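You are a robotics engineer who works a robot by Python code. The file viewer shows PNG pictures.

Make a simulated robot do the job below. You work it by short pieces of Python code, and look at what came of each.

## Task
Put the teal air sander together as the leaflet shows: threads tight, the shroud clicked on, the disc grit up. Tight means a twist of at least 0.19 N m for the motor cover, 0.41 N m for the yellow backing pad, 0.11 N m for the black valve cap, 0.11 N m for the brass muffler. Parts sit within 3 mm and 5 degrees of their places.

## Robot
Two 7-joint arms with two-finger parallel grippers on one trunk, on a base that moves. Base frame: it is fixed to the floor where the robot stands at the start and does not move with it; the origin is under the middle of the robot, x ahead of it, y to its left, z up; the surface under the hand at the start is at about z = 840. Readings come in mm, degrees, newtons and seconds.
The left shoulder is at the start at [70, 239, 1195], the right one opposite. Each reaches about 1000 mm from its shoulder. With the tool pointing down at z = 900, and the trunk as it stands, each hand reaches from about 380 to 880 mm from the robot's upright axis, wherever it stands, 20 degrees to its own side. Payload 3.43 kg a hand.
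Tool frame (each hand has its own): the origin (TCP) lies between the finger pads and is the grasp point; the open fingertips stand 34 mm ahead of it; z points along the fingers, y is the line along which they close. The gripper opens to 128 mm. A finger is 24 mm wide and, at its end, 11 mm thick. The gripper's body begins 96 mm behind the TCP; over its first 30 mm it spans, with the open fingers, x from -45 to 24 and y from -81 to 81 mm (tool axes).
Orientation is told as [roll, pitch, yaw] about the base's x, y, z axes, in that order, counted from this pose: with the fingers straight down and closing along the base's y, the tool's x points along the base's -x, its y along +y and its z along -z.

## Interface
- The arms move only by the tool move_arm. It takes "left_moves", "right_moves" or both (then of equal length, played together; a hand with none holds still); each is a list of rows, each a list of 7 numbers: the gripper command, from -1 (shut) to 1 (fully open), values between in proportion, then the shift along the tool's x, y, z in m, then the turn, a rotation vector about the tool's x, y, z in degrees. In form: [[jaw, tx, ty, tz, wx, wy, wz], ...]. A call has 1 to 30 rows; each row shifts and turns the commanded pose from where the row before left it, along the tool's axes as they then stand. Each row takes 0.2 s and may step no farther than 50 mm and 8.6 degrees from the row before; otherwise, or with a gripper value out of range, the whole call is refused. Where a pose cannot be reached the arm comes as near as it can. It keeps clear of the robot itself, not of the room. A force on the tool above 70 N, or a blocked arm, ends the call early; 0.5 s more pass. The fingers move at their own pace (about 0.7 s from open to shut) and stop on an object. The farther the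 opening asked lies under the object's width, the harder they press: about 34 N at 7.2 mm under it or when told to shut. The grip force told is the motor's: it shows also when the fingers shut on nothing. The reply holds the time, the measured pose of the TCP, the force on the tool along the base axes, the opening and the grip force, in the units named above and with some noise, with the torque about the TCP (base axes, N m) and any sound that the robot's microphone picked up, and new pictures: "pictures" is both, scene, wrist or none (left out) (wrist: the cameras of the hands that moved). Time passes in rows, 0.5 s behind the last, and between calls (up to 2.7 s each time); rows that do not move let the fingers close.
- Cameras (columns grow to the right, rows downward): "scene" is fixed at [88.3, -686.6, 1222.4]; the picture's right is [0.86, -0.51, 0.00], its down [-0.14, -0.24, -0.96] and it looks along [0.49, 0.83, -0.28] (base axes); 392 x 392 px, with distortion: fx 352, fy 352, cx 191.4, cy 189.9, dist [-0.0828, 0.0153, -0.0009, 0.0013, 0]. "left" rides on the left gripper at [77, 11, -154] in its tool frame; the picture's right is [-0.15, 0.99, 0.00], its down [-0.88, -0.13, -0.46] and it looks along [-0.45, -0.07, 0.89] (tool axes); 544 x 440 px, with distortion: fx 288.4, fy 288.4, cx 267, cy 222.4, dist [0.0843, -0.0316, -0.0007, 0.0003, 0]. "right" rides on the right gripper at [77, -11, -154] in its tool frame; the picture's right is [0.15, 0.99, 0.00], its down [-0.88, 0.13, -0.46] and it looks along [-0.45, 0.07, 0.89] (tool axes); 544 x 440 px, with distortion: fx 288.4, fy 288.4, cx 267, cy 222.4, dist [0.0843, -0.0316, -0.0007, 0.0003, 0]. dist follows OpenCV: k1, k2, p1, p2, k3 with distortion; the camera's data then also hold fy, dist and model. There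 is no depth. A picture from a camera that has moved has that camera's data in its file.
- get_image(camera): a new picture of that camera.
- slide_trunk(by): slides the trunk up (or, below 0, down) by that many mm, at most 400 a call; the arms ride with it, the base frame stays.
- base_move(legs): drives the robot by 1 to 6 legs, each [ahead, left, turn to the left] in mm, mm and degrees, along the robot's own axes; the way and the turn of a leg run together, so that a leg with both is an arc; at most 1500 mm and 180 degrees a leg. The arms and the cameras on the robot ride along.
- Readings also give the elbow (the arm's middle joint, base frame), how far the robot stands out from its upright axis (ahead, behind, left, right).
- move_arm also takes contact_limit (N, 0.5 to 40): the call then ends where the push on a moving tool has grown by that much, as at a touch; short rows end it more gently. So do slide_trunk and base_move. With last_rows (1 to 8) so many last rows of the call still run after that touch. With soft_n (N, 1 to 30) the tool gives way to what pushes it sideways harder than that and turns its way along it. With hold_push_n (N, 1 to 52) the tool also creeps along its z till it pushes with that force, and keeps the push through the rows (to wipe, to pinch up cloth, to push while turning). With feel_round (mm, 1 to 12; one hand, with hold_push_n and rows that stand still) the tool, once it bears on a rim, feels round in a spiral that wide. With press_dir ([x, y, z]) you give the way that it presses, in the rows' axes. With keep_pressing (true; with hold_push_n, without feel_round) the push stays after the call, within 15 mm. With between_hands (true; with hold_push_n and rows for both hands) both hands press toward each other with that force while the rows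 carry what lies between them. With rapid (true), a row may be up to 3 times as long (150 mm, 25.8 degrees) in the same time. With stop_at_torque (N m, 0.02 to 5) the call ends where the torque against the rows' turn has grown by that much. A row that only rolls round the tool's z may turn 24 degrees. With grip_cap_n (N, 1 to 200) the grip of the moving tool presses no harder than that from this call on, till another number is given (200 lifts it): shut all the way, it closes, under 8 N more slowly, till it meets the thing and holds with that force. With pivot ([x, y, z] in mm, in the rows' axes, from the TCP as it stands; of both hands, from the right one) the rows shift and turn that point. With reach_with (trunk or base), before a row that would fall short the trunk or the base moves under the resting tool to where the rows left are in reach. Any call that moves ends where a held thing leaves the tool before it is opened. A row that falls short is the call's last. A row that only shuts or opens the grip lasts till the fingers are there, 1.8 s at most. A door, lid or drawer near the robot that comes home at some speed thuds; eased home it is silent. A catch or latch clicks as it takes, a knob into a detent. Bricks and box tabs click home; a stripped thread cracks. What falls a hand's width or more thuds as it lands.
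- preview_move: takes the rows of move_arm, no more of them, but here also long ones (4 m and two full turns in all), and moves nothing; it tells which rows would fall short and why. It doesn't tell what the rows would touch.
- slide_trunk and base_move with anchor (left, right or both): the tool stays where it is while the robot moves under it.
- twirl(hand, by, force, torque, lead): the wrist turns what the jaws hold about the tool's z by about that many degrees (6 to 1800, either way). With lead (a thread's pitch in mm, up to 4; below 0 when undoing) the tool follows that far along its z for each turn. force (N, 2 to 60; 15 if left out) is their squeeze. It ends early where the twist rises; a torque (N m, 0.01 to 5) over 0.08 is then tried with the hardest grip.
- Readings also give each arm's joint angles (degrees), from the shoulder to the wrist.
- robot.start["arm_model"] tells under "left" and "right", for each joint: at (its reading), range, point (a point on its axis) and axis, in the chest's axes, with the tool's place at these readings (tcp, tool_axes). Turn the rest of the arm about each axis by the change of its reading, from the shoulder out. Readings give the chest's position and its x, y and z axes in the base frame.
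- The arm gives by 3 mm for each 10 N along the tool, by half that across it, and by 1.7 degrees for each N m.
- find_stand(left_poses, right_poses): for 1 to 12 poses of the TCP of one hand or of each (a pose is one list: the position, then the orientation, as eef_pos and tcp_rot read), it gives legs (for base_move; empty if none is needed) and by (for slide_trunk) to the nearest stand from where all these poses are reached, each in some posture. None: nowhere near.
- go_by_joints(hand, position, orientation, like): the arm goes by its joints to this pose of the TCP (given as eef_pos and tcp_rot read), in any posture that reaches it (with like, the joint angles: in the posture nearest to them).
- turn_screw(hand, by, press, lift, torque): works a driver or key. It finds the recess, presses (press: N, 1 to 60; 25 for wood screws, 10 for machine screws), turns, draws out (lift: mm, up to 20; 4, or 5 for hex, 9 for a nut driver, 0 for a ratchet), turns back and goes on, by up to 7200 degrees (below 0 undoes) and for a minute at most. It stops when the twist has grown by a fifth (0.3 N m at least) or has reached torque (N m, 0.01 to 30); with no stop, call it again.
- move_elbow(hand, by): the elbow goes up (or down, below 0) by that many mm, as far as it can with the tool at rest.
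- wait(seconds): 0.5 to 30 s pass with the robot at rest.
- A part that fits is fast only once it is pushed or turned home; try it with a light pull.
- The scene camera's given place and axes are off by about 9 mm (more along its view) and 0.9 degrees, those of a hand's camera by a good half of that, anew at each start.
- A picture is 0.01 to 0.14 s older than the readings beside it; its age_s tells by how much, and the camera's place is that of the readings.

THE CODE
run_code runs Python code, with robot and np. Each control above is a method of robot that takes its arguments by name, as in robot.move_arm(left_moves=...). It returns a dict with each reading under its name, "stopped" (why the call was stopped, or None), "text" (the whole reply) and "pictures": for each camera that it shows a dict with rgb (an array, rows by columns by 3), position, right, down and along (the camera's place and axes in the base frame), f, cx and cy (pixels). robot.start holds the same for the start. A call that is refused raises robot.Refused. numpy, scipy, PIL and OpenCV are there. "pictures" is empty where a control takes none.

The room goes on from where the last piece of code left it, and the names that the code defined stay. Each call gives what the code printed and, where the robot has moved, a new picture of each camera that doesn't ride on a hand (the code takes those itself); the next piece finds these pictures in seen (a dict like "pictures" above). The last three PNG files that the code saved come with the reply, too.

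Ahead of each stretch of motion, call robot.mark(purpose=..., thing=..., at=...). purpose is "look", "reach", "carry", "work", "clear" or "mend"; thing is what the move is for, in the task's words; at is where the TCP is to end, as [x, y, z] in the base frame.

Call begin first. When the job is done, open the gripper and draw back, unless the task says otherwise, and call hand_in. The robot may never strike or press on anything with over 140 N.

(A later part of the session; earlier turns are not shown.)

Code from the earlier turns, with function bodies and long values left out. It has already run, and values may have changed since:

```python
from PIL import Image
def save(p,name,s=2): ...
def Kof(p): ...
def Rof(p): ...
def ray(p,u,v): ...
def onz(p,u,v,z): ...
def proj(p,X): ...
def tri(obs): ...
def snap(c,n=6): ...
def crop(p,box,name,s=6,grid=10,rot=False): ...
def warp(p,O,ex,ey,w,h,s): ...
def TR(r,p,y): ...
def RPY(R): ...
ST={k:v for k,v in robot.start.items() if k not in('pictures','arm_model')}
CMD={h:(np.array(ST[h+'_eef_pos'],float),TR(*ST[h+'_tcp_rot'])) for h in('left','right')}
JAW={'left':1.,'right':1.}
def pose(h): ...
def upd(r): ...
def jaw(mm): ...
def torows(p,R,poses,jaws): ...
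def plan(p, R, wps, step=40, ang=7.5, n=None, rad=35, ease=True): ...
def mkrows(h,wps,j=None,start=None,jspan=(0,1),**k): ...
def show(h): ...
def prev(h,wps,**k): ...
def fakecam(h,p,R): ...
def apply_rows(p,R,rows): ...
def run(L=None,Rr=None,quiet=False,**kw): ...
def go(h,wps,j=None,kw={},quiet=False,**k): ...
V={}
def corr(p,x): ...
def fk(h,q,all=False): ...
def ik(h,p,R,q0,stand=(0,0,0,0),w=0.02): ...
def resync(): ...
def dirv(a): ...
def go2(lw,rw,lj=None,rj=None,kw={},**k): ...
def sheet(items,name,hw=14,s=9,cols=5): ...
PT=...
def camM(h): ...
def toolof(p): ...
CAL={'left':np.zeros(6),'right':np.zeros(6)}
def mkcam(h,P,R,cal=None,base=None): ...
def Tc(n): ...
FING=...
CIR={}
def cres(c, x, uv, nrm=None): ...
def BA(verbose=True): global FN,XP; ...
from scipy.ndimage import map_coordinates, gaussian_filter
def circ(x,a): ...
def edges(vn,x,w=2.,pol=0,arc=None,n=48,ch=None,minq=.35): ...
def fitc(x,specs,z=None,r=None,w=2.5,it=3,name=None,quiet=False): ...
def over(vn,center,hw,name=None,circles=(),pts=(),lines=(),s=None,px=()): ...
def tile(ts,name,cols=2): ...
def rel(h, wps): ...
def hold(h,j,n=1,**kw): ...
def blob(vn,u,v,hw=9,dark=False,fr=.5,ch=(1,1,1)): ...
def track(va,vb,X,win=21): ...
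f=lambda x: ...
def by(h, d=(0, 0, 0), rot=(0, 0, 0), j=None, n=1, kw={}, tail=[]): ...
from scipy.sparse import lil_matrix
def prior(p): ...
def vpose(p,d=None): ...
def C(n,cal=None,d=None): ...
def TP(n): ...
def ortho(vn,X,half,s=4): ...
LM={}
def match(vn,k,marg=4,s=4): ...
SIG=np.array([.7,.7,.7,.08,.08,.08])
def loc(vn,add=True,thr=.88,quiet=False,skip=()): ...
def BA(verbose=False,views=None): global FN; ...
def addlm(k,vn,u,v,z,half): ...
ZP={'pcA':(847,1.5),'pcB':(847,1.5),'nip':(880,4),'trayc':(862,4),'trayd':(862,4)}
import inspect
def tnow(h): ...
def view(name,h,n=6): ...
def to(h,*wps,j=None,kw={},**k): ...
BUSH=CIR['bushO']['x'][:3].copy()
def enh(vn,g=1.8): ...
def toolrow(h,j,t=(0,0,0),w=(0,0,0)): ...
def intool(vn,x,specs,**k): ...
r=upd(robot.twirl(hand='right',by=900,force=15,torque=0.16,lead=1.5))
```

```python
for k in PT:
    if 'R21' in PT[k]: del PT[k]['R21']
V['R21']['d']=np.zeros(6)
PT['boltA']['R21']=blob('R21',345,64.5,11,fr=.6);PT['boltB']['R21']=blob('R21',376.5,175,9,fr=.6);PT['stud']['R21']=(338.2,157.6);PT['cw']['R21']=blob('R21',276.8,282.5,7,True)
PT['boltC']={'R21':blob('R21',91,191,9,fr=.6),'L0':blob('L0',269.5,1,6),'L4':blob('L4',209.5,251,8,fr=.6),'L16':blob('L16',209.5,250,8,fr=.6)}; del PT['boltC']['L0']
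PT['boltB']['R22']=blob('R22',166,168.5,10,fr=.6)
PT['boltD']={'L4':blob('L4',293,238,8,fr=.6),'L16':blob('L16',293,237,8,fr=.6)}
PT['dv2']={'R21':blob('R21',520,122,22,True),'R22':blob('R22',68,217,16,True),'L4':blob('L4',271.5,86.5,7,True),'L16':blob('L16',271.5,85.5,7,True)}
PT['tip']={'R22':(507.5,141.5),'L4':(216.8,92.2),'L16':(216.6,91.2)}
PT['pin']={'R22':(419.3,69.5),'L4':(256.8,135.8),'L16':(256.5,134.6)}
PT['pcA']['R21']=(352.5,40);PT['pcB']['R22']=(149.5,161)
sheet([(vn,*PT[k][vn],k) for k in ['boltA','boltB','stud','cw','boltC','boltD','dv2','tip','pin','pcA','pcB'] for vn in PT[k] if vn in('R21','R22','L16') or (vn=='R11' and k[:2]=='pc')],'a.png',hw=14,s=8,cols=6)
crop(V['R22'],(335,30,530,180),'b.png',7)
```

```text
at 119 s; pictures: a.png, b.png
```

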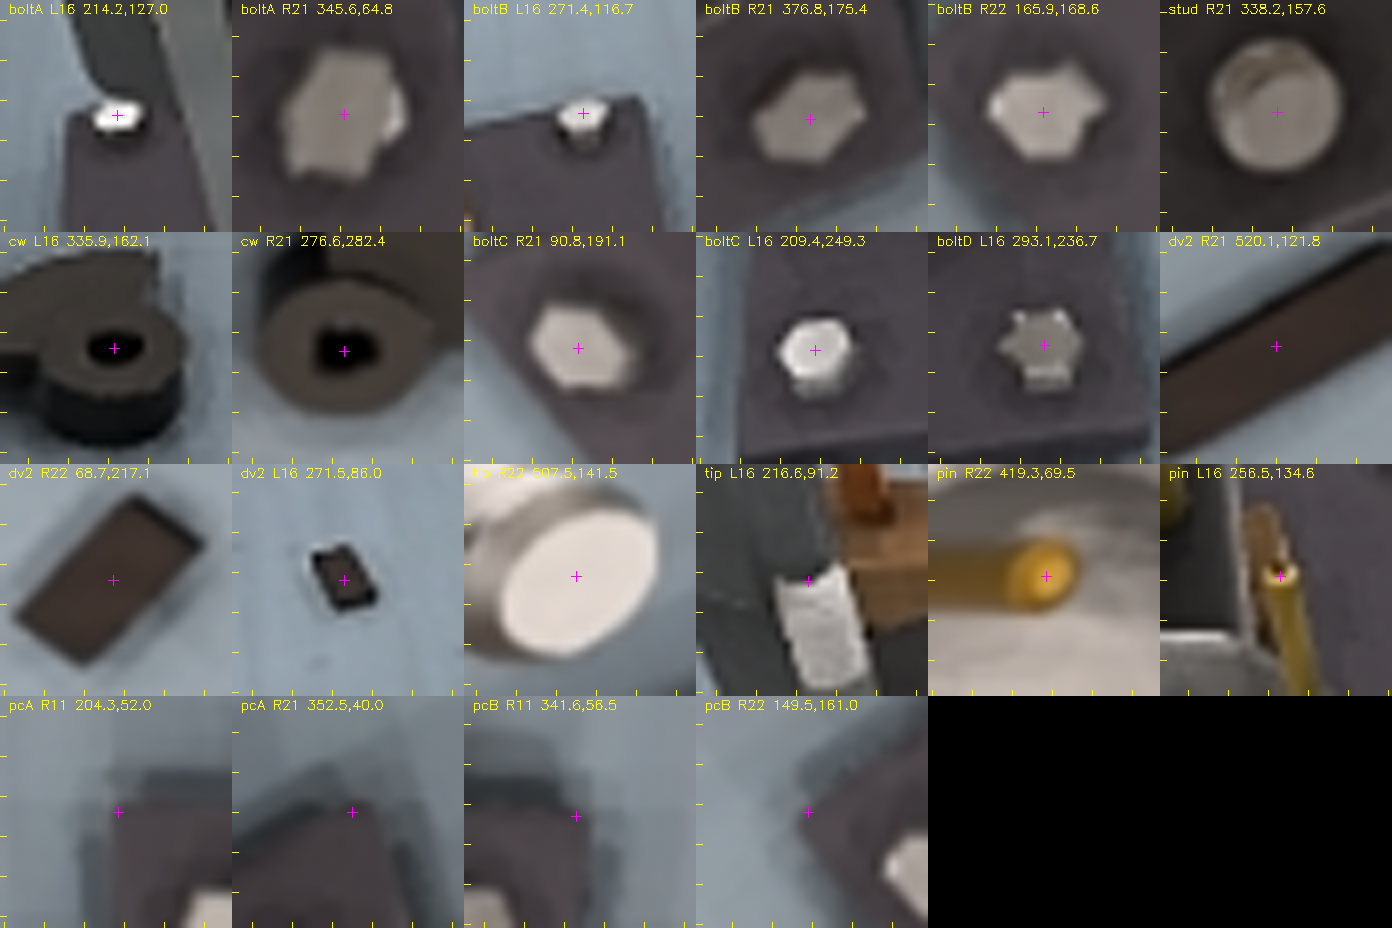

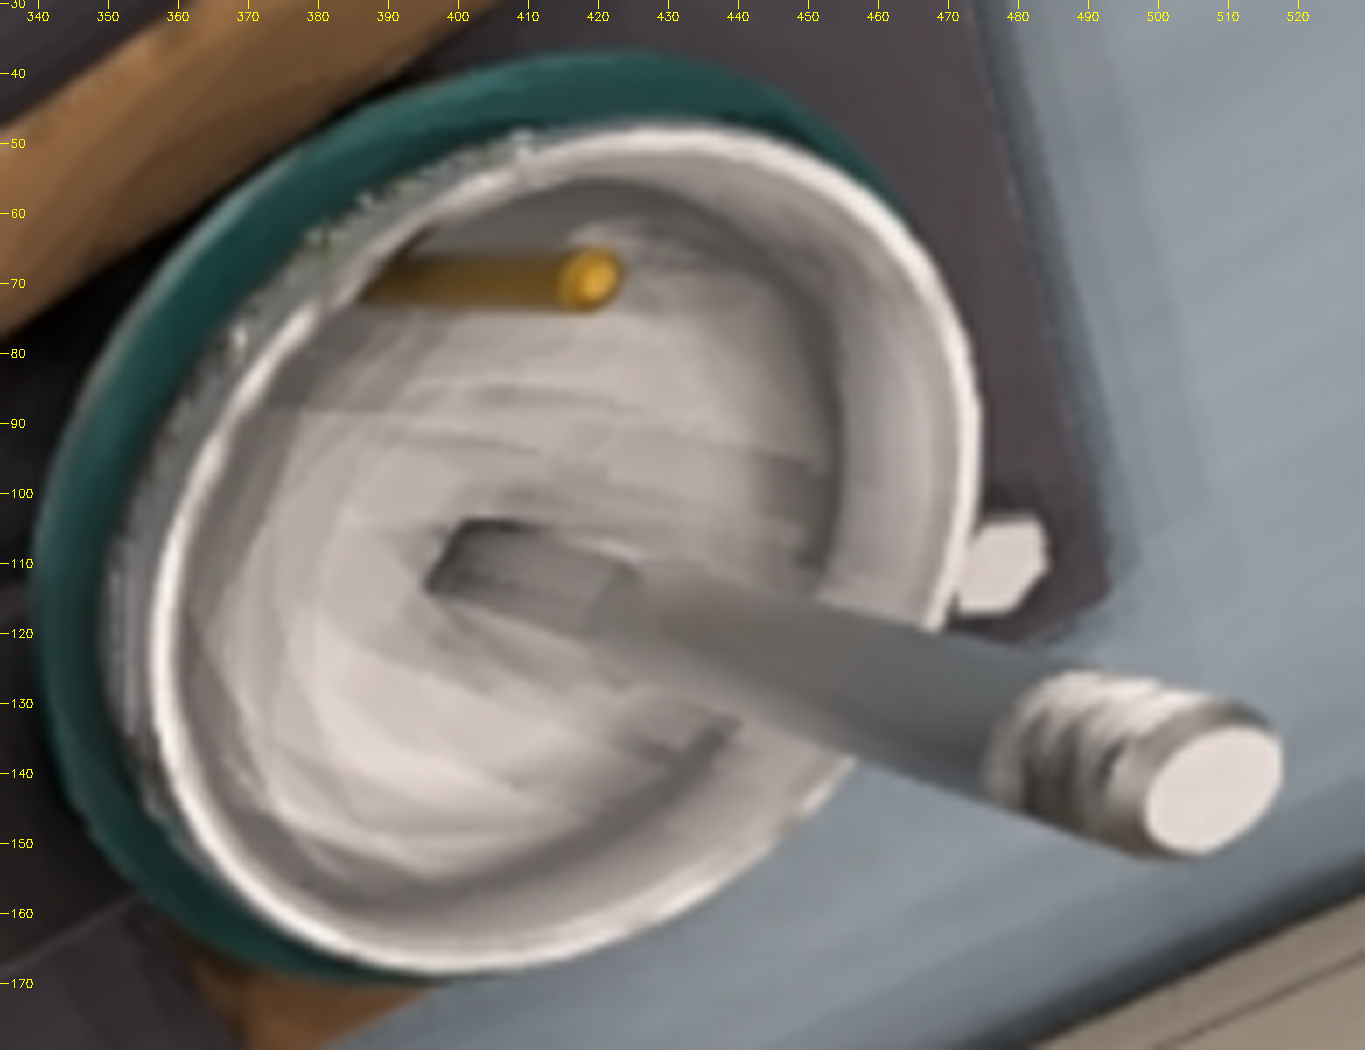

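```python
PT['boltA']['R21']=(344.9,65.2);PT['boltB']['R22']=(165.2,168.9);PT['boltD']['L16']=(293,235.9);PT['boltD']['L4']=(293,237.0);PT['tip']['R22']=(507.7,142.2);PT['pin']['R22']=(419.5,69.3);PT['boltC']['R22']=(477.3,110.3);PT['pin']['L16']=(256.4,133.9);PT['pin']['L4']=(256.6,135.1)
del PT['pcA']['R21'],PT['pcB']['R22']; PT['dv2']['R21']=(520.3,122.3);PT['dv2']['R22']=(68.4,217.4)
XP['boltD']=onz(C('L16'),*PT['boltD']['L16'],851.8); ZP['boltD']=(851.8,.3)
for k,(z,s_) in ZP.items():
    if k in LM: XP[k]=onz(C(LM[k][0][0]),*PT[k][LM[k][0][0]],z)
src=inspect.getsource(BA) if False else None
def BA(verbose=False):
    global FN
    names=[k for k in PT if len(PT[k])>1]; cn=list(CIR)
    vs=sorted(set(v for k in names for v in PT[k])|set(v for k in cn for v in CIR[k]['e']))
    for v in vs: prior(V[v])
    for k in names:
        if k not in XP: XP[k]=tri([(C(v),*uv) for v,uv in PT[k].items()])[0]
    op=15; oc=op+3*len(names); ov=oc+4*len(cn)
    x0=np.r_[CAL['left'],CAL['right'],FN,np.ravel([XP[k] for k in names]),np.ravel([CIR[k]['x'] for k in cn]),np.ravel([V[v]['d'] for v in vs])]
    byv={v:[i for i,k in enumerate(names) if v in PT[k]] for v in vs}; uvs={v:np.array([PT[names[i]][v] for i in byv[v]]) for v in vs}
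    def f(x,dep=None):
        cal={'left':x[:6],'right':x[6:12]}; out=[]; X=x[op:oc].reshape(-1,3)
        for j,v in enumerate(vs):
            h=V[v]['h']; d=x[ov+6*j:ov+6*j+6]; c=C(v,cal[h],d); base=list(range(0,6) if h=='left' else range(6,12))+list(range(ov+6*j,ov+6*j+6))
            if byv[v]:
                out.append((proj(c,X[byv[v]])-uvs[v]).ravel()/.3)
                if dep is not None:
                    for i in byv[v]: dep+=[base+[op+3*i,op+3*i+1,op+3*i+2]]*2
            for i,k in enumerate(cn):
                if v in CIR[k]['e']:
                    r=cres(c,x[oc+4*i:oc+4*i+4],CIR[k]['e'][v]); out.append(np.nan_to_num(r)/.25*np.sqrt(min(1,8/len(r))))
                    if dep is not None: dep+=[base+list(range(oc+4*i,oc+4*i+4))]*len(r)
            out.append(d/SIG)
            if dep is not None: dep+=[[ov+6*j+i] for i in range(6)]
        for v,sy,o,sx,u,w in FING:
            h=V[v]['h']; c=mkcam(h,np.zeros(3),np.eye(3),cal[h]); out.append((proj(c,[sx*(12+x[12]),sy*(o/2+x[13]),34+x[14]])[0]-(u,w))/.6)
            if dep is not None: dep+=[list(range(15))]*2
        for i,k in enumerate(names):
            if k in ZP:
                out.append([(X[i,2]-ZP[k][0])/ZP[k][1]])
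                if dep is not None: dep+=[[op+3*i+2]]
        out+=[x[:3]/3,x[3:6]/.4,x[6:9]/3,x[9:12]/.4,x[12:15]/.5]
        if dep is not None: dep+=[[i] for i in range(15)]
        return np.concatenate(out)
    dep=[]; r0=f(x0,dep); S=lil_matrix((len(r0),len(x0)))
    for i,d in enumerate(dep): S[i,d]=1
    from scipy.optimize._numdiff import approx_derivative, group_columns
    gr=group_columns(S); x=x0.copy()
    for it in range(8):
        r=f(x); J=approx_derivative(f,x,method='2-point',abs_step=1e-4,sparsity=(S,gr),f0=r).toarray(); w=(1+(r/2)**2)**-.5
        H=J.T@(J*w[:,None])+1e-6*np.eye(len(x)); dx=-np.linalg.solve(H,J.T@(w*r)); x+=dx
        if np.abs(dx).max()<.02: break
    CAL['left'],CAL['right']=x[:6].copy(),x[6:12].copy(); FN=x[12:15].copy(); sd=np.sqrt(np.diag(np.linalg.inv(H)))
    for i,k in enumerate(names): XP[k]=x[op+3*i:op+3*i+3].copy()
    for i,k in enumerate(cn): CIR[k]['x']=x[oc+4*i:oc+4*i+4].copy()
    for j,v in enumerate(vs): V[v]['d']=x[ov+6*j:ov+6*j+6].copy()
    print('BA rms',np.sqrt(np.mean(f(x)**2)).round(2),CAL,FN,'sd',sd[:12])
    if verbose:
        for i,k in enumerate(names): print(k,XP[k],'sd',sd[op+3*i:op+3*i+3],'worst',max((round(float(np.abs(proj(C(v),XP[k])[0]-uv).max()),1),v) for v,uv in PT[k].items()))
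        for i,k in enumerate(cn): print(k,CIR[k]['x'],'sd',sd[oc+4*i:oc+4*i+4])
_edges=edges
def edges(vn,x,w=2.,ridge=0,**k):
    if not ridge: return _edges(vn,x,w=w,**k)
    c=C(vn); img=gaussian_filter(c['rgb'].astype(float)@np.array(k.get('ch',[1,1,1.])),.6)*ridge; arc=k.get('arc'); n=k.get('n',72)
    a=np.radians(np.arange(n)*360/n if arc is None else np.concatenate([np.arange(a0,a1+.01,360/n) for a0,a1 in arc]))
    q=proj(c,circ(x,a)); T=proj(c,circ(x,a+1e-3))-q; N=np.c_[T[:,1],-T[:,0]]; N/=np.linalg.norm(N,axis=1)[:,None]
    ts=np.arange(-w-1.5,w+1.51,.1); S=q[:,None]+ts[None,:,None]*N[:,None]; I=map_coordinates(img,[S[...,1],S[...,0]],order=3,mode='nearest')
    g=np.minimum(I[:,15:-15]-I[:,:-30],I[:,15:-15]-I[:,30:]); i=g.argmax(1); m=g.max(1); ok=(i>0)&(i<g.shape[1]-1)&(m>15)
    return (q+ts[15:-15][i][:,None]*N)[ok]
BA()
c0=tri([(C('R22'),415,107),(C('R21'),154.5,243),(C('L16'),235.3,161.5)]); print(c0)
xr=fitc([*c0[0],32],{v:dict(ridge=1) for v in('R21','R22','L16','L4')},w=4,it=4,name='rim')
BA(True)
xr=CIR['rim']['x']; TIP=XP['tip']
tile([over(n,xr[:3],hw,circles=[xr],lines=[[TIP,TIP-[0,0,80]],[XP['pin'],XP['pin']-[0,0,35]]]) for n,hw in(('R21',55),('R22',110),('L16',75),('R11',50))],'a.png')
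```

```text
BA rms 0.45 {'left': array([ 4.43, -2.03,  3.95, -0.26, -0.26,  0.3 ]), 'right': array([-5.2 , -3.12,  3.26,  0.04,  0.06,  0.28])} [-0.45  0.78 -0.38] sd [0.47 0.35 0.76 0.06 0.08 0.08 0.43 0.29 0.64 0.06 0.07 0.06]
(array([392.4 , 355.24, 916.29]), [np.float64(2.7), np.float64(1.4), np.float64(1.9)])
rim [392.75 353.87 917.59  31.21] rms {'R21': (65, 0.3), 'R22': (65, 0.11), 'L16': (54, 0.35), 'L4': (56, 0.3)}
BA rms 0.46 {'left': array([ 4.51, -1.93,  4.08, -0.25, -0.29,  0.35]), 'right': array([-5.43, -3.25,  3.59,  0.01,  0.09,  0.27])} [-0.46  0.72 -0.34] sd [0.45 0.33 0.75 0.06 0.07 0.08 0.38 0.26 0.63 0.05 0.07 0.06]
spacer [604.29 157.37 856.58] sd [0.35 0.42 0.66] worst (0.2, 'R1')
white [ 547.21 -188.07  851.53] sd [0.44 0.43 0.91] worst (0.3, 'R1')
cap [877.47 -37.62 858.65] sd [0.74 0.64 1.07] worst (0.1, 'R1')
boltA [487.77 196.85 851.7 ] sd [0.23 0.28 0.52] worst (0.4, 'L4')
boltB [397.38 170.27 851.52] sd [0.22 0.29 0.52] worst (0.6, 'R7')
dv [543.58 -46.4  841.36] sd [0.35 0.4  0.74] worst (0.2, 'R4')
bush [419.7  261.58 918.18] sd [0.28 0.49 0.6 ] worst (0.1, 'L4')
corner [1030.89  -84.67  839.8 ] sd [1.07 0.79 1.28] worst (0.2, 'R2')
w1 [ 587.39 -381.85  827.61] sd [0.61 0.84 1.22] worst (0.2, 'R0')
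rotor [ 489.06 -187.24  864.89] sd [0.45 0.44 0.95] worst (0.1, 'L4')
blue [435.7  -77.85 847.89] sd [0.42 0.5  0.82] worst (0.2, 'L4')
bearing [ 415.22 -164.22  846.15] sd [0.54 0.51 0.93] worst (0.2, 'L4')
stud [434.08 214.21 903.77] sd [0.24 0.3  0.59] worst (0.6, 'L4')
cw [290.63 275.06 850.21] sd [0.3  0.28 0.47] worst (0.3, 'R7')
pcA [502.26 188.85 847.23] sd [0.4  0.3  1.46] worst (0.3, 'R9')
pcB [390.9  155.78 846.88] sd [0.4  0.36 1.45] worst (0.3, 'R15')
nip [441.14 187.94 883.39] sd [0.23 0.29 3.56] worst (0.3, 'R11')
trayc [525.74 344.15 862.17] sd [1.11 2.04 3.33] worst (0.1, 'R7')
trayd [562.48 213.81 860.36] sd [1.38 0.4  2.92] worst (0.2, 'R7')
boltC [420.85 426.6  850.7 ] sd [0.32 0.41 0.54] worst (0.3, 'R22')
boltD [329.89 399.93 851.8 ] sd [0.38 0.57 0.3 ] worst (0.1, 'L4')
dv2 [420.87  51.78 839.88] sd [0.34 0.72 0.82] worst (0.3, 'R22')
tip [392.84 353.71 993.23] sd [0.28 0.38 0.52] worst (0.3, 'L16')
pin [367.27 345.82 945.26] sd [0.28 0.35 0.51] worst (0.4, 'L16')
bushO [419.65 262.37 919.29   9.54] sd [0.22 0.27 0.5  0.06]
rim [392.78 353.6  917.29  31.19] sd [0.24 0.32 0.46 0.07]
at 119 s; pictures: a.png
```

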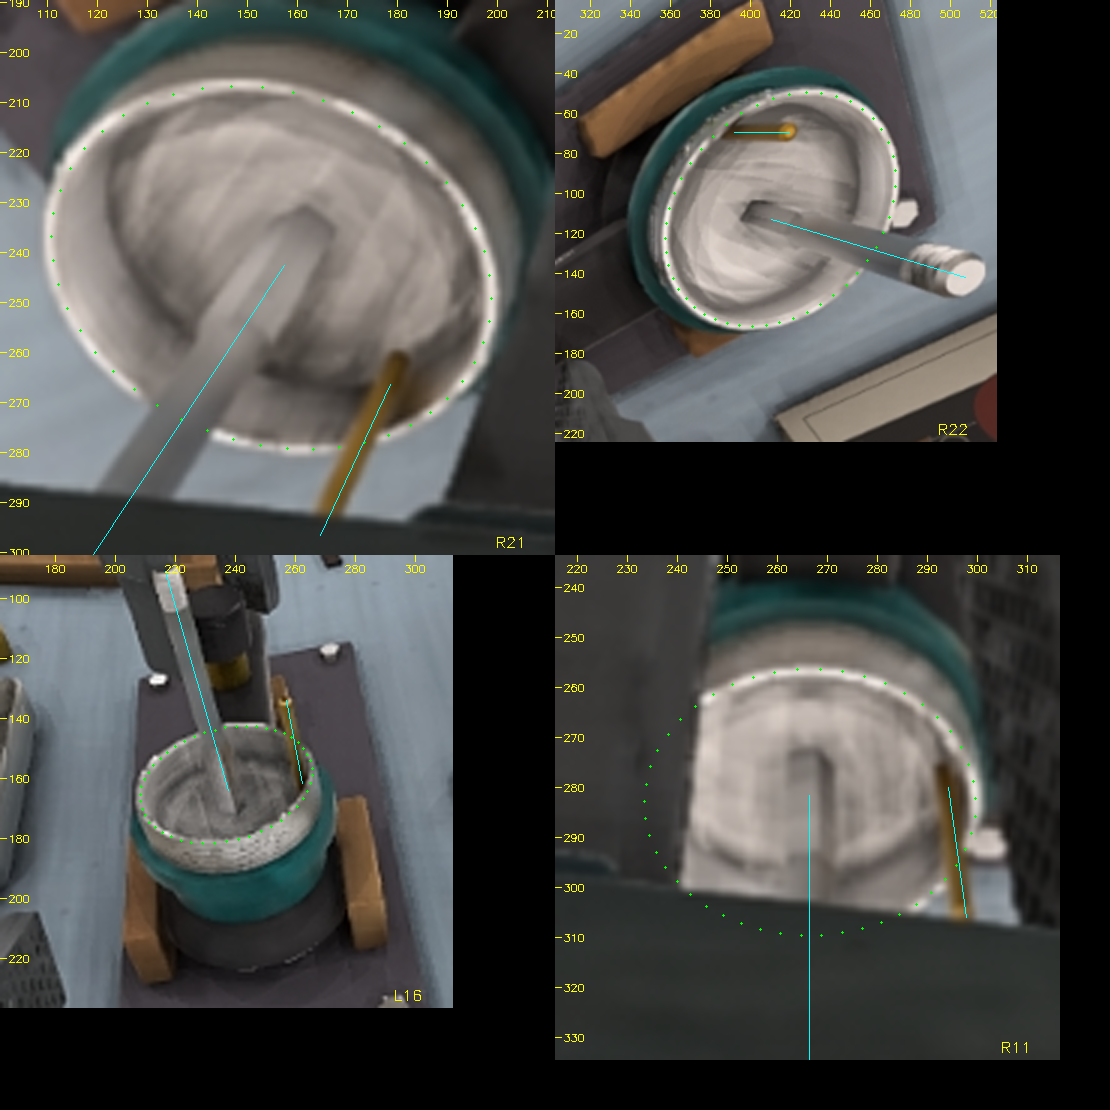

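```python
SH=np.array([392.8,353.65,0]); STUD=XP['stud'].copy()
PT['cap']['R16']=(274.3,185.2)
m=tri([(C('R0'),265,257),(C('R1'),265.5,216.8),(C('R2'),148.7,117.7),(C('L12'),61.5,57.2),(C('R16'),228,265.5)]); print(m); MUF=m[0]
tile([over(n,MUF-[0,0,10],hw,circles=[[*MUF,9.5],[MUF[0],MUF[1],839.5,11.5]]) for n,hw in(('R0',14),('R2',14),('L12',14),('R16',25))],'a.png')
wps=[([421,261,985],TR(0,0,-22)),([640,120,985],TR(0,0,-12)),([MUF[0]-8,MUF[1]+3,945],TR(0,0,-5)),([MUF[0],MUF[1],915],TR(0,0,-5))]
prev('right',wps,step=44,rad=20)
```

```text
(array([953.73, -59.73, 863.49]), [np.float64(1.6), np.float64(0.3), np.float64(1.1), np.float64(0.6), np.float64(1.7)])
17 rows
every row is in reach
at 119 s; pictures: scene, a.png
```

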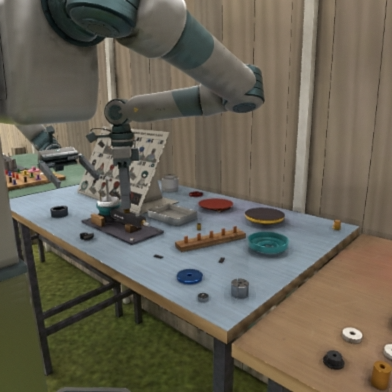

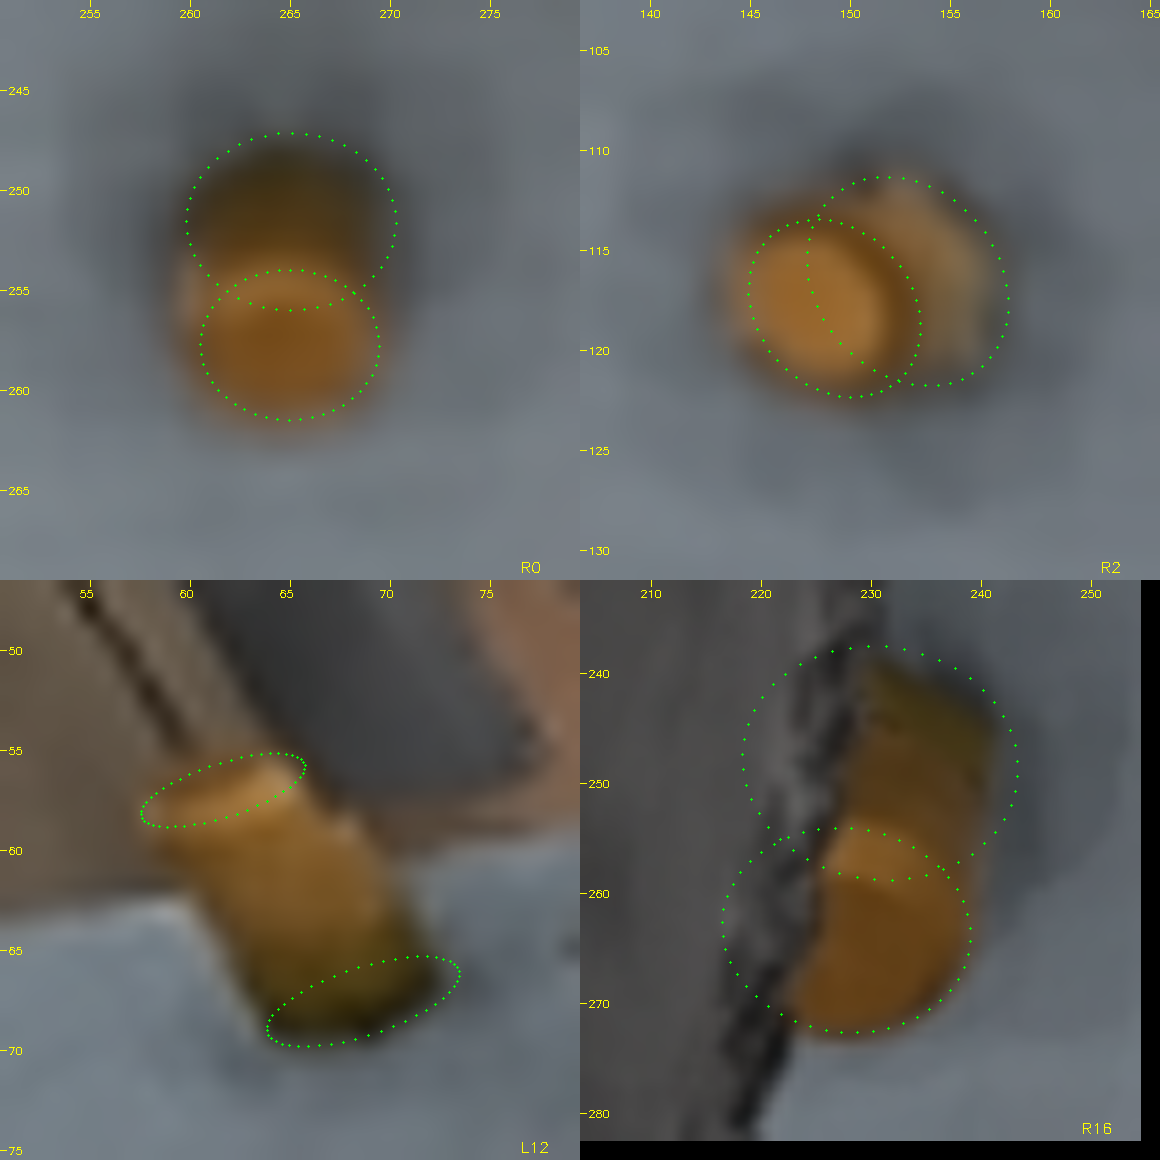

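```python
robot.mark(purpose='reach',thing='brass muffler',at=[954,-60,880])
r=to('right',*wps,j=jaw(42),step=44,rad=20)
view('R23','right'); view('L17','left'); loc('L17',quiet=True)
tile([over(enh('R23',1.4),MUF-[0,0,10],30,circles=[[*MUF,9.5]]),over(enh('L17',1.4),BUSH,30),over('L17',MUF-[0,0,10],14)],'a.png',3); del V['tmp']
```

```text
["right joints allow a turn about the tool's z of: [310.0, -30.0]"]
right pos [954.4 -61.2 914. ] rot [ 0.4  0.  -5. ] F [-0.3, -0.4, -0.6] T [0.0, -0.01, 0.05] open 40.9 grip 0.2 q [76.4, 32.2, -104.7, 52.1, -85.4, 65.1, -139.5] stop None
   miss [ 0.38 -0.74 -0.43]
at 124 s; pictures: scene, a.png
```

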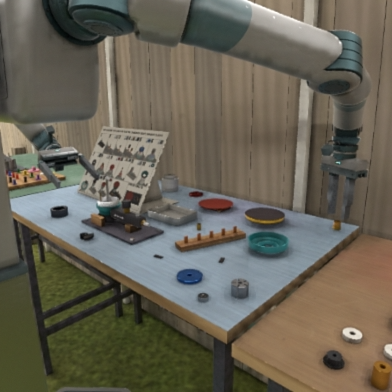

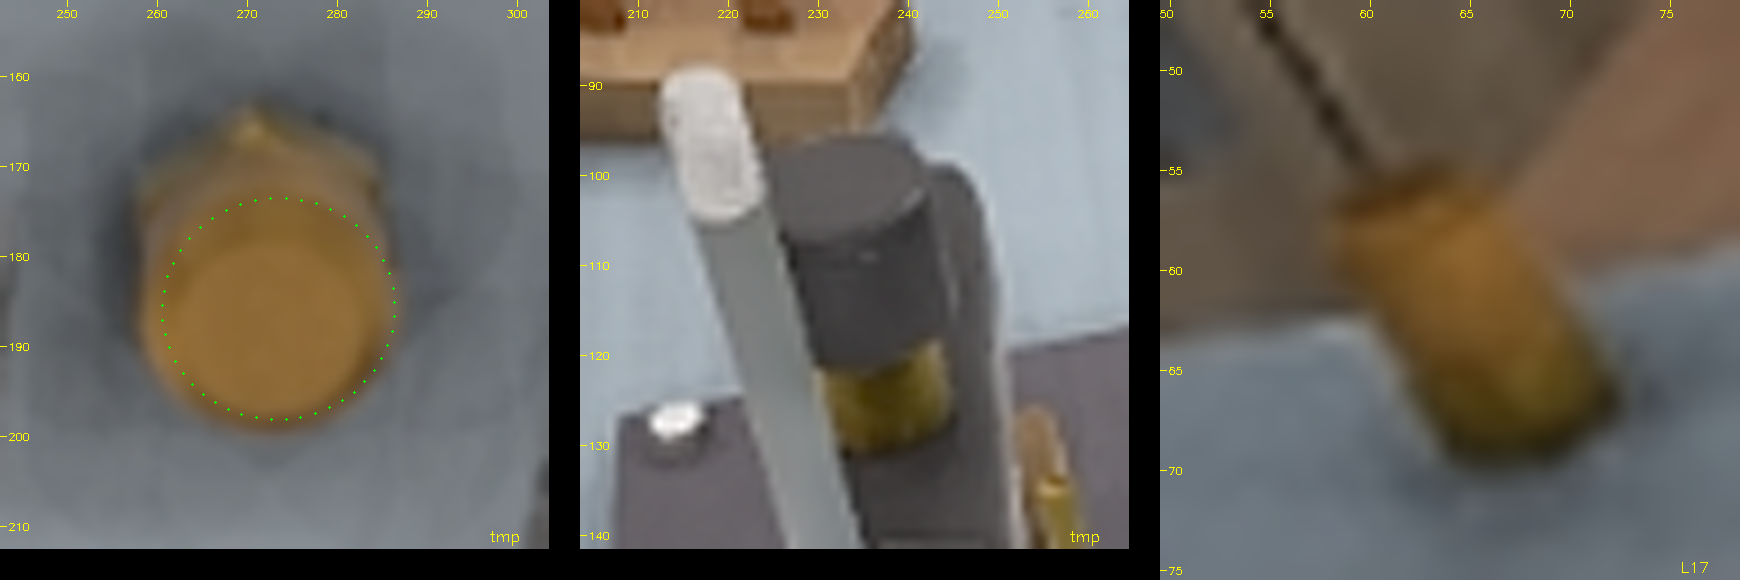

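```python
c=C('R23'); print(onz(c,272.4,188,865),onz(c,272.4,188,863.5),onz(c,257.8,171.5,840),onz(c,284.8,169.5,840),onz(c,270.5,163,840))
xm=fitc([*MUF,10.5],{'R23':dict(ch=[-1,0,1],arc='far')},z=861.5)
r=to('right',([xm[0],xm[1],883.5],TR(0,0,-5)),j=jaw(33),step=16)
view('R24','right'); P,R=TP('R24')
xm2,t=intool('R24',xm,dict(ch=[-1,0,1],arc='far'),z=861.5,r=xm[3]); print(xm2,t)
tile([over(enh('R24',1.4),xm[:3],30,circles=[xm2,[xm2[0],xm2[1],865,7.8],[xm2[0],xm2[1],839.5,12.1]],pts=[P+R@[0,0,19]])],'a.png',1); del V['tmp']
```

```text
[954.74 -60.44 865.  ] [955.29 -60.37 863.5 ] [950.62 -71.83 840.  ] [947.87 -50.37 840.  ] [943.23 -62.09 840.  ]
 [954.44 -60.48 861.5   10.56] rms {'R23': (24, 0.09)}
    ["right joints allow a turn about the tool's z of: [320.0, -30.0]"]
right pos [954.3 -59.3 883.4] rot [-0.4  0.1 -5. ] F [-0.1, 0.3, 0.3] T [-0.04, 0.04, -0.01] open 33.1 grip 0.1 q [73.5, 29.6, -104.6, 46.8, -85.4, 63.7, -141.8] stop None
   miss [-0.29  1.24  0.17]
[954.32 -59.4  861.5   10.56] [-0.2  -0.01 22.17]
at 125 s; pictures: scene, a.png
```

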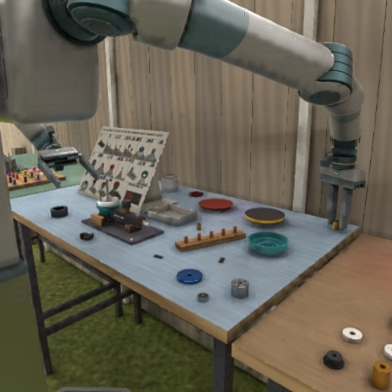

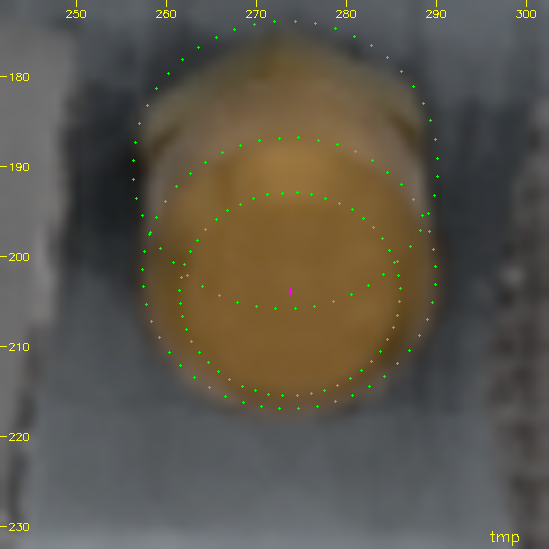

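```python
c=Tc('R23')
def onx(c,u,v,x):
    d=ray(c,u,v); return c['position']+d*(x-c['position'][0])/d[0]
lines=[]
for z in(34,24,14,4,-6,-16,-26,-46): lines.append(proj(c,[[12,y,z] for y in np.linspace(20.4,50.4,4)])); lines.append(proj(c,[[12,-y,z] for y in np.linspace(20.4,50.4,4)]))
t=over(enh('R23',1.4),(270,235),105,px=np.vstack(lines),s=6); del V['tmp']; Image.fromarray(t).save('a.png')
```

```text
at 125 s; pictures: a.png
```

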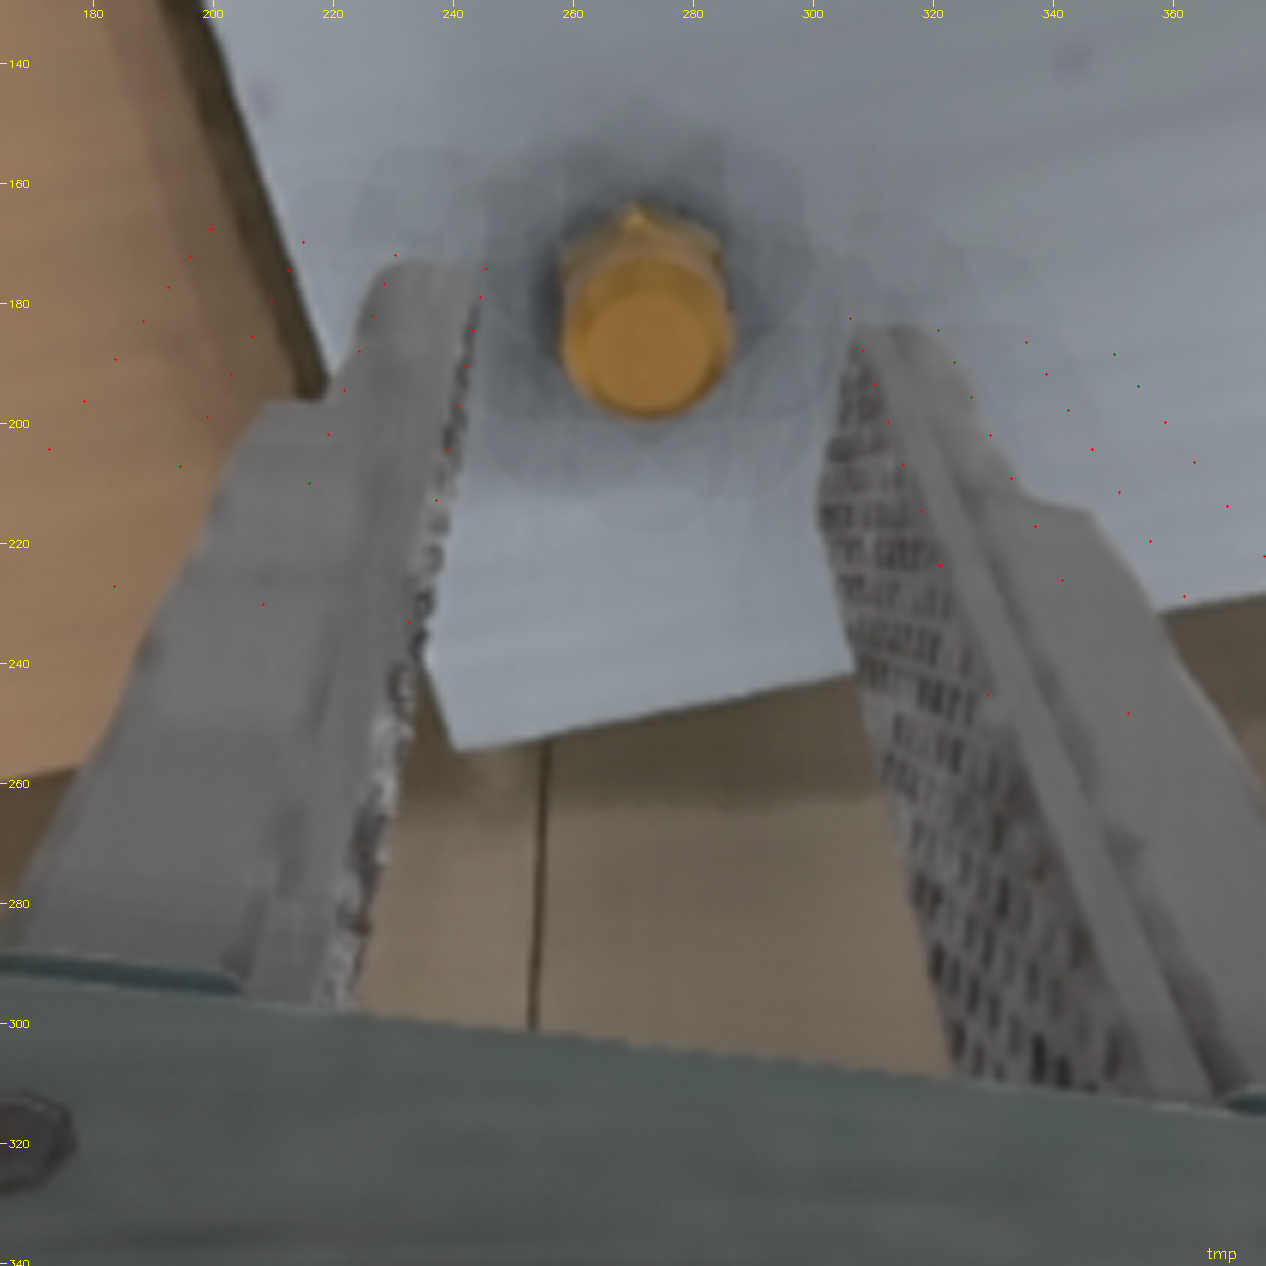

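```python
r=hold('right',-1,grip_cap_n=16)
view('R25','right'); xm2,tm=intool('R25',xm2,dict(ch=[-1,0,1],arc='far'),z=861.5,r=xm[3]); print(tm)
robot.mark(purpose='carry',thing='brass muffler',at=[434.1,214.2,940])
r=to('right',([945,-55,940],TR(0,0,-3)),([660,90,985],TR(0,0,55)),([440,208,990],TR(0,0,99)),([434.1,214.2,956],TR(0,0,100)),step=44,rad=22)
view('R26','right'); P,R=loc('R26'); view('L18','left'); loc('L18',quiet=True)
bot=P+R@[tm[0],0,44.2]; print('bottom-stud',bot-STUD)
tile([over(enh(n,1.4),STUD+[0,0,10],hw,circles=[[*STUD,4.2],[*bot,10.5],[*(P+R@[tm[0],0,22.2]),10.5]]) for n,hw in(('R26',35),('L18',30))],'a.png',2); del V['tmp']
```

```text
right pos [955.3 -60.6 882.5] rot [-0.1 -0.1 -5.2] F [-0.1, -0.6, -0.6] T [0.0, 0.01, -0.01] open 20.0 grip 16.2 q [73.4, 29.9, -104.4, 47.2, -85.4, 63.4, -141.8] stop None
   err [ 1.01 -0.72 -1.84]
    ["right joints allow a turn about the tool's z of: [320.0, -30.0]"]
[ 0.05 -0.11 21.83]
    ["right joints allow a turn about the tool's z of: [330.0, -60.0]"]
right pos [433.1 214.3 954.7] rot [  0.4  -0.3 100.1] F [0.8, 0.2, 0.2] T [0.02, 0.0, -0.01] open 20.0 grip 16.4 q [79.5, 3.0, -116.7, 126.6, -115.5, 74.9, -135.7] stop None
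   miss [-0.86 -0.03 -1.02]
R26 d [ 0.34  0.38 -0.13 -0.02 -0.02  0.04] {'boltA': [-0.1, -0.4], 'boltB': [0.1, -0.2], 'cw': [-0.0, -0.3], 'pcA': [-0.1, 0.4], 'pcB': [0.2, 0.3], 'nip': [-0.2, 0.1]}
    R26 pose [433.58 214.54 954.86] [  0.37  -0.24 100.14] n 6
bottom-stud [-0.81  0.43  6.89]
at 131 s; pictures: scene, a.png
```

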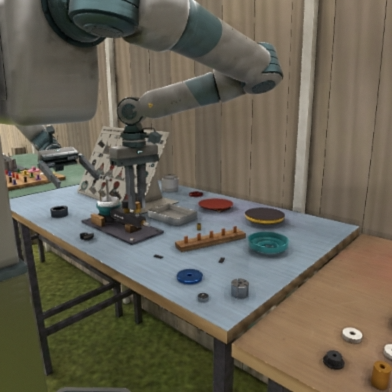

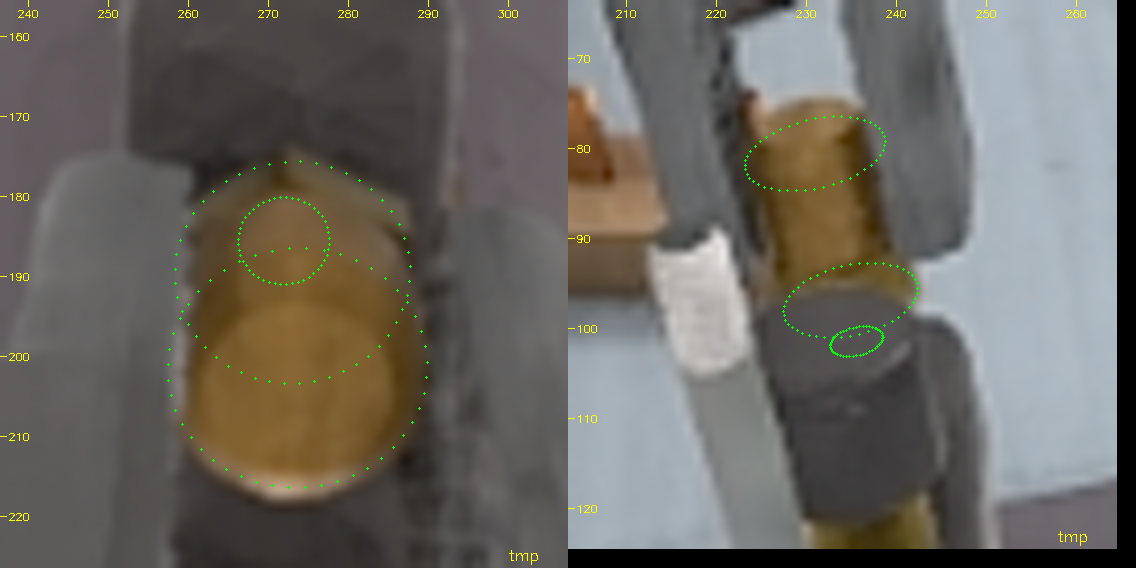

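```python
def down(h,xy,R,z1,z2,lim=5,dz=2.,kw={}):
    # first row: to (xy,z1); then straight down to z2 with a touch limit
    n=max(1,int(np.ceil((z1-z2)/dz)))
    w=rel(h,[([xy[0],xy[1],z1+(z2-z1)*i/n],R) for i in range(n+1)])
    rows=torows(*CMD[h],w,[JAW[h]]*len(w))
    return run(**{'L' if h=='left' else 'Rr':rows},contact_limit=lim,**kw)
r=down('right',(434.1,214.0),TR(0,0,100),952,936,lim=6)
view('R27','right'); P,R=loc('R27'); bot=P+R@[tm[0],0,44.2]; print('bottom-stud',bot-STUD)
```

```text
right pos [433.7 214.1 946.8] rot [  0.    0.1 100.1] F [0.4, 2.0, -1.6] T [0.0, 0.0, 0.0] open 20.0 grip 16.5 q [78.7, 2.7, -117.6, 125.9, -116.5, 75.0, -135.6] stop stopped in row 8 (right hand): the force on the tool changed by as much as was asked; the commanded pose now lies on the row's line, as far along as the tool got
   err [0. 0. 0.]
    ["right joints allow a turn about the tool's z of: [330.0, -60.0]", "stopped in row 8 (right hand): the force on the tool changed by as much as was asked; the commanded pose now lies on the row's line, as far along as the tool got"]
R27 d [ 0.12  0.52 -1.15 -0.02  0.04  0.01] {'boltA': [0.1, -0.1], 'boltB': [0.0, -0.1], 'cw': [0.2, -0.3], 'pcA': [-0.1, 0.7], 'pcB': [0.2, 0.6], 'nip': [-0.3, -0.1], 'trayc': [-0.1, -0.4]}
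    R27 pose [433.71 214.82 945.59] [  0.12   0.1  100.09] n 7
bottom-stud [-0.44  0.48 -2.38]
at 134 s; pictures: scene
```

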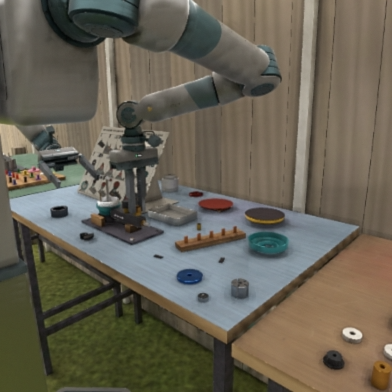

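```python
robot.mark(purpose='work',thing='brass muffler',at=[434.1,214.2,941])
r=run(Rr=[toolrow('right',-1)]*2+[toolrow('right',-1,w=(0,0,12))]*20,hold_push_n=6,stop_at_torque=.09,grip_cap_n=12); print(ST['right_elbow'])
view('R28','right'); view('L19','left'); loc('L19',quiet=True)
tile([over(enh(n,1.4),STUD+[0,0,10],30) for n in('L19',)],'a.png',1); del V['tmp']; save(V['R28'],'b.png')
```

```text
right pos [434.2 213.9 946.2] rot [   0.    -0.1 -139.7] F [-0.8, 2.9, 4.2] T [0.05, 0.02, 0.02] open 19.8 grip 14.1 q [38.6, 9.0, -79.4, 125.6, -134.9, 116.3, 75.2] stop None
   err [0. 0. 0.]
    ["right joints allow a turn about the tool's z of: [90.0, -300.0]"]
[547.1, -81.7, 1050.4]
at 139 s; pictures: scene, a.png, b.png
```

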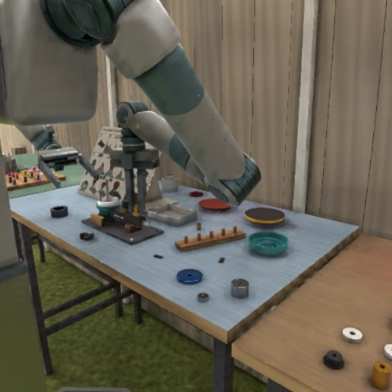

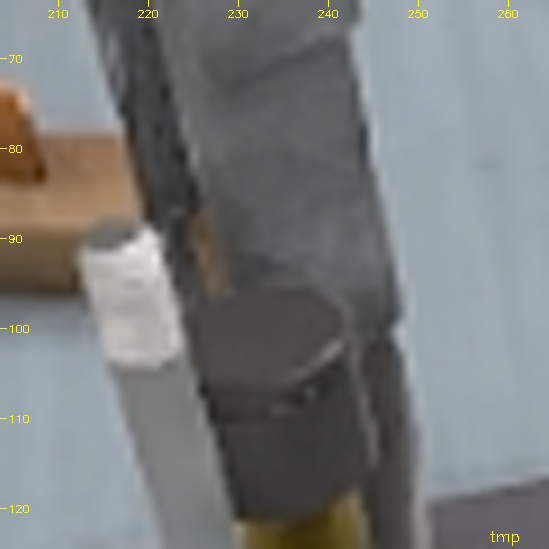

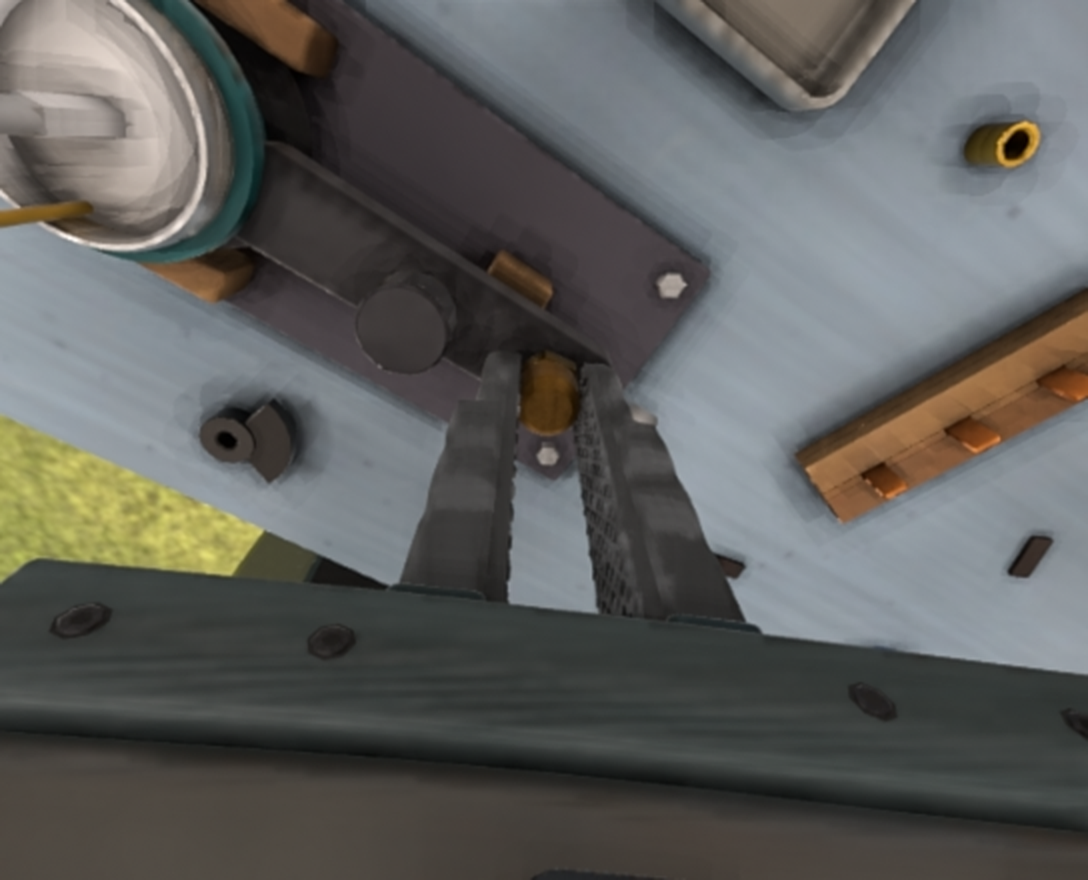

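```python
r=upd(robot.twirl(hand='right',by=1200,force=15,torque=0.16,lead=1.25)); print(r['text'][r['text'].find('right_eef'):]); resync()
JAW['right']=jaw(ST['right_opening'])
view('R29','right'); view('L20','left'); loc('L20',quiet=True); P,R=loc('R29',add=False)
tile([over(enh(n,1.4),STUD+[0,0,5],35,circles=[[*STUD[:2],895,12],[*STUD[:2],920.5,7.8]]) for n in('L20','R29')],'a.png',2); del V['tmp']; save(V['R29'],'b.png')
```

```text
right_eef_pos: [433.1, 215.6, 943.0]
right_tcp_rot: [-0.5, -1.2, -69.2]
right_ft_force: [0.2, 0.0, -0.1]
right_mean force: [-0.13, -0.18, 0.08]
right_wrist_torque: [0.0, 0.02, 0.0]
right_opening: 31.5
right_grasp_force: 0.0
right_joint angles: [63.4, 7.6, -103.3, 124.6, -120.2, 92.9, 23.8]
right_elbow: [648.6, -39.4, 1186.8]
trunk travel left (down, up): [-864.0, 76.0]
robot x, y, heading: [143.9, 94.1, 14.9]
stands out: [540.0, 299.0, 740.0, 342.0]
chest position: [148.8, 100.3, 1383.2]
chest axes: [[0.9657, 0.2596, -0.0026], [-0.2596, 0.9657, -0.0021], [0.002, 0.0027, 1.0]]
fingers rolled: 882.0
strokes: 8
stopped: the twist at the wrist rose to the torque asked for
R29 d [ 1.11 -0.59  0.25 -0.01 -0.01  0.01] {'boltB': [0.0, 0.1]}
    R29 pose [434.12 215.07 943.31] [ -0.48  -1.22 -69.23] n 1
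at 205 s; pictures: scene, a.png, b.png
```

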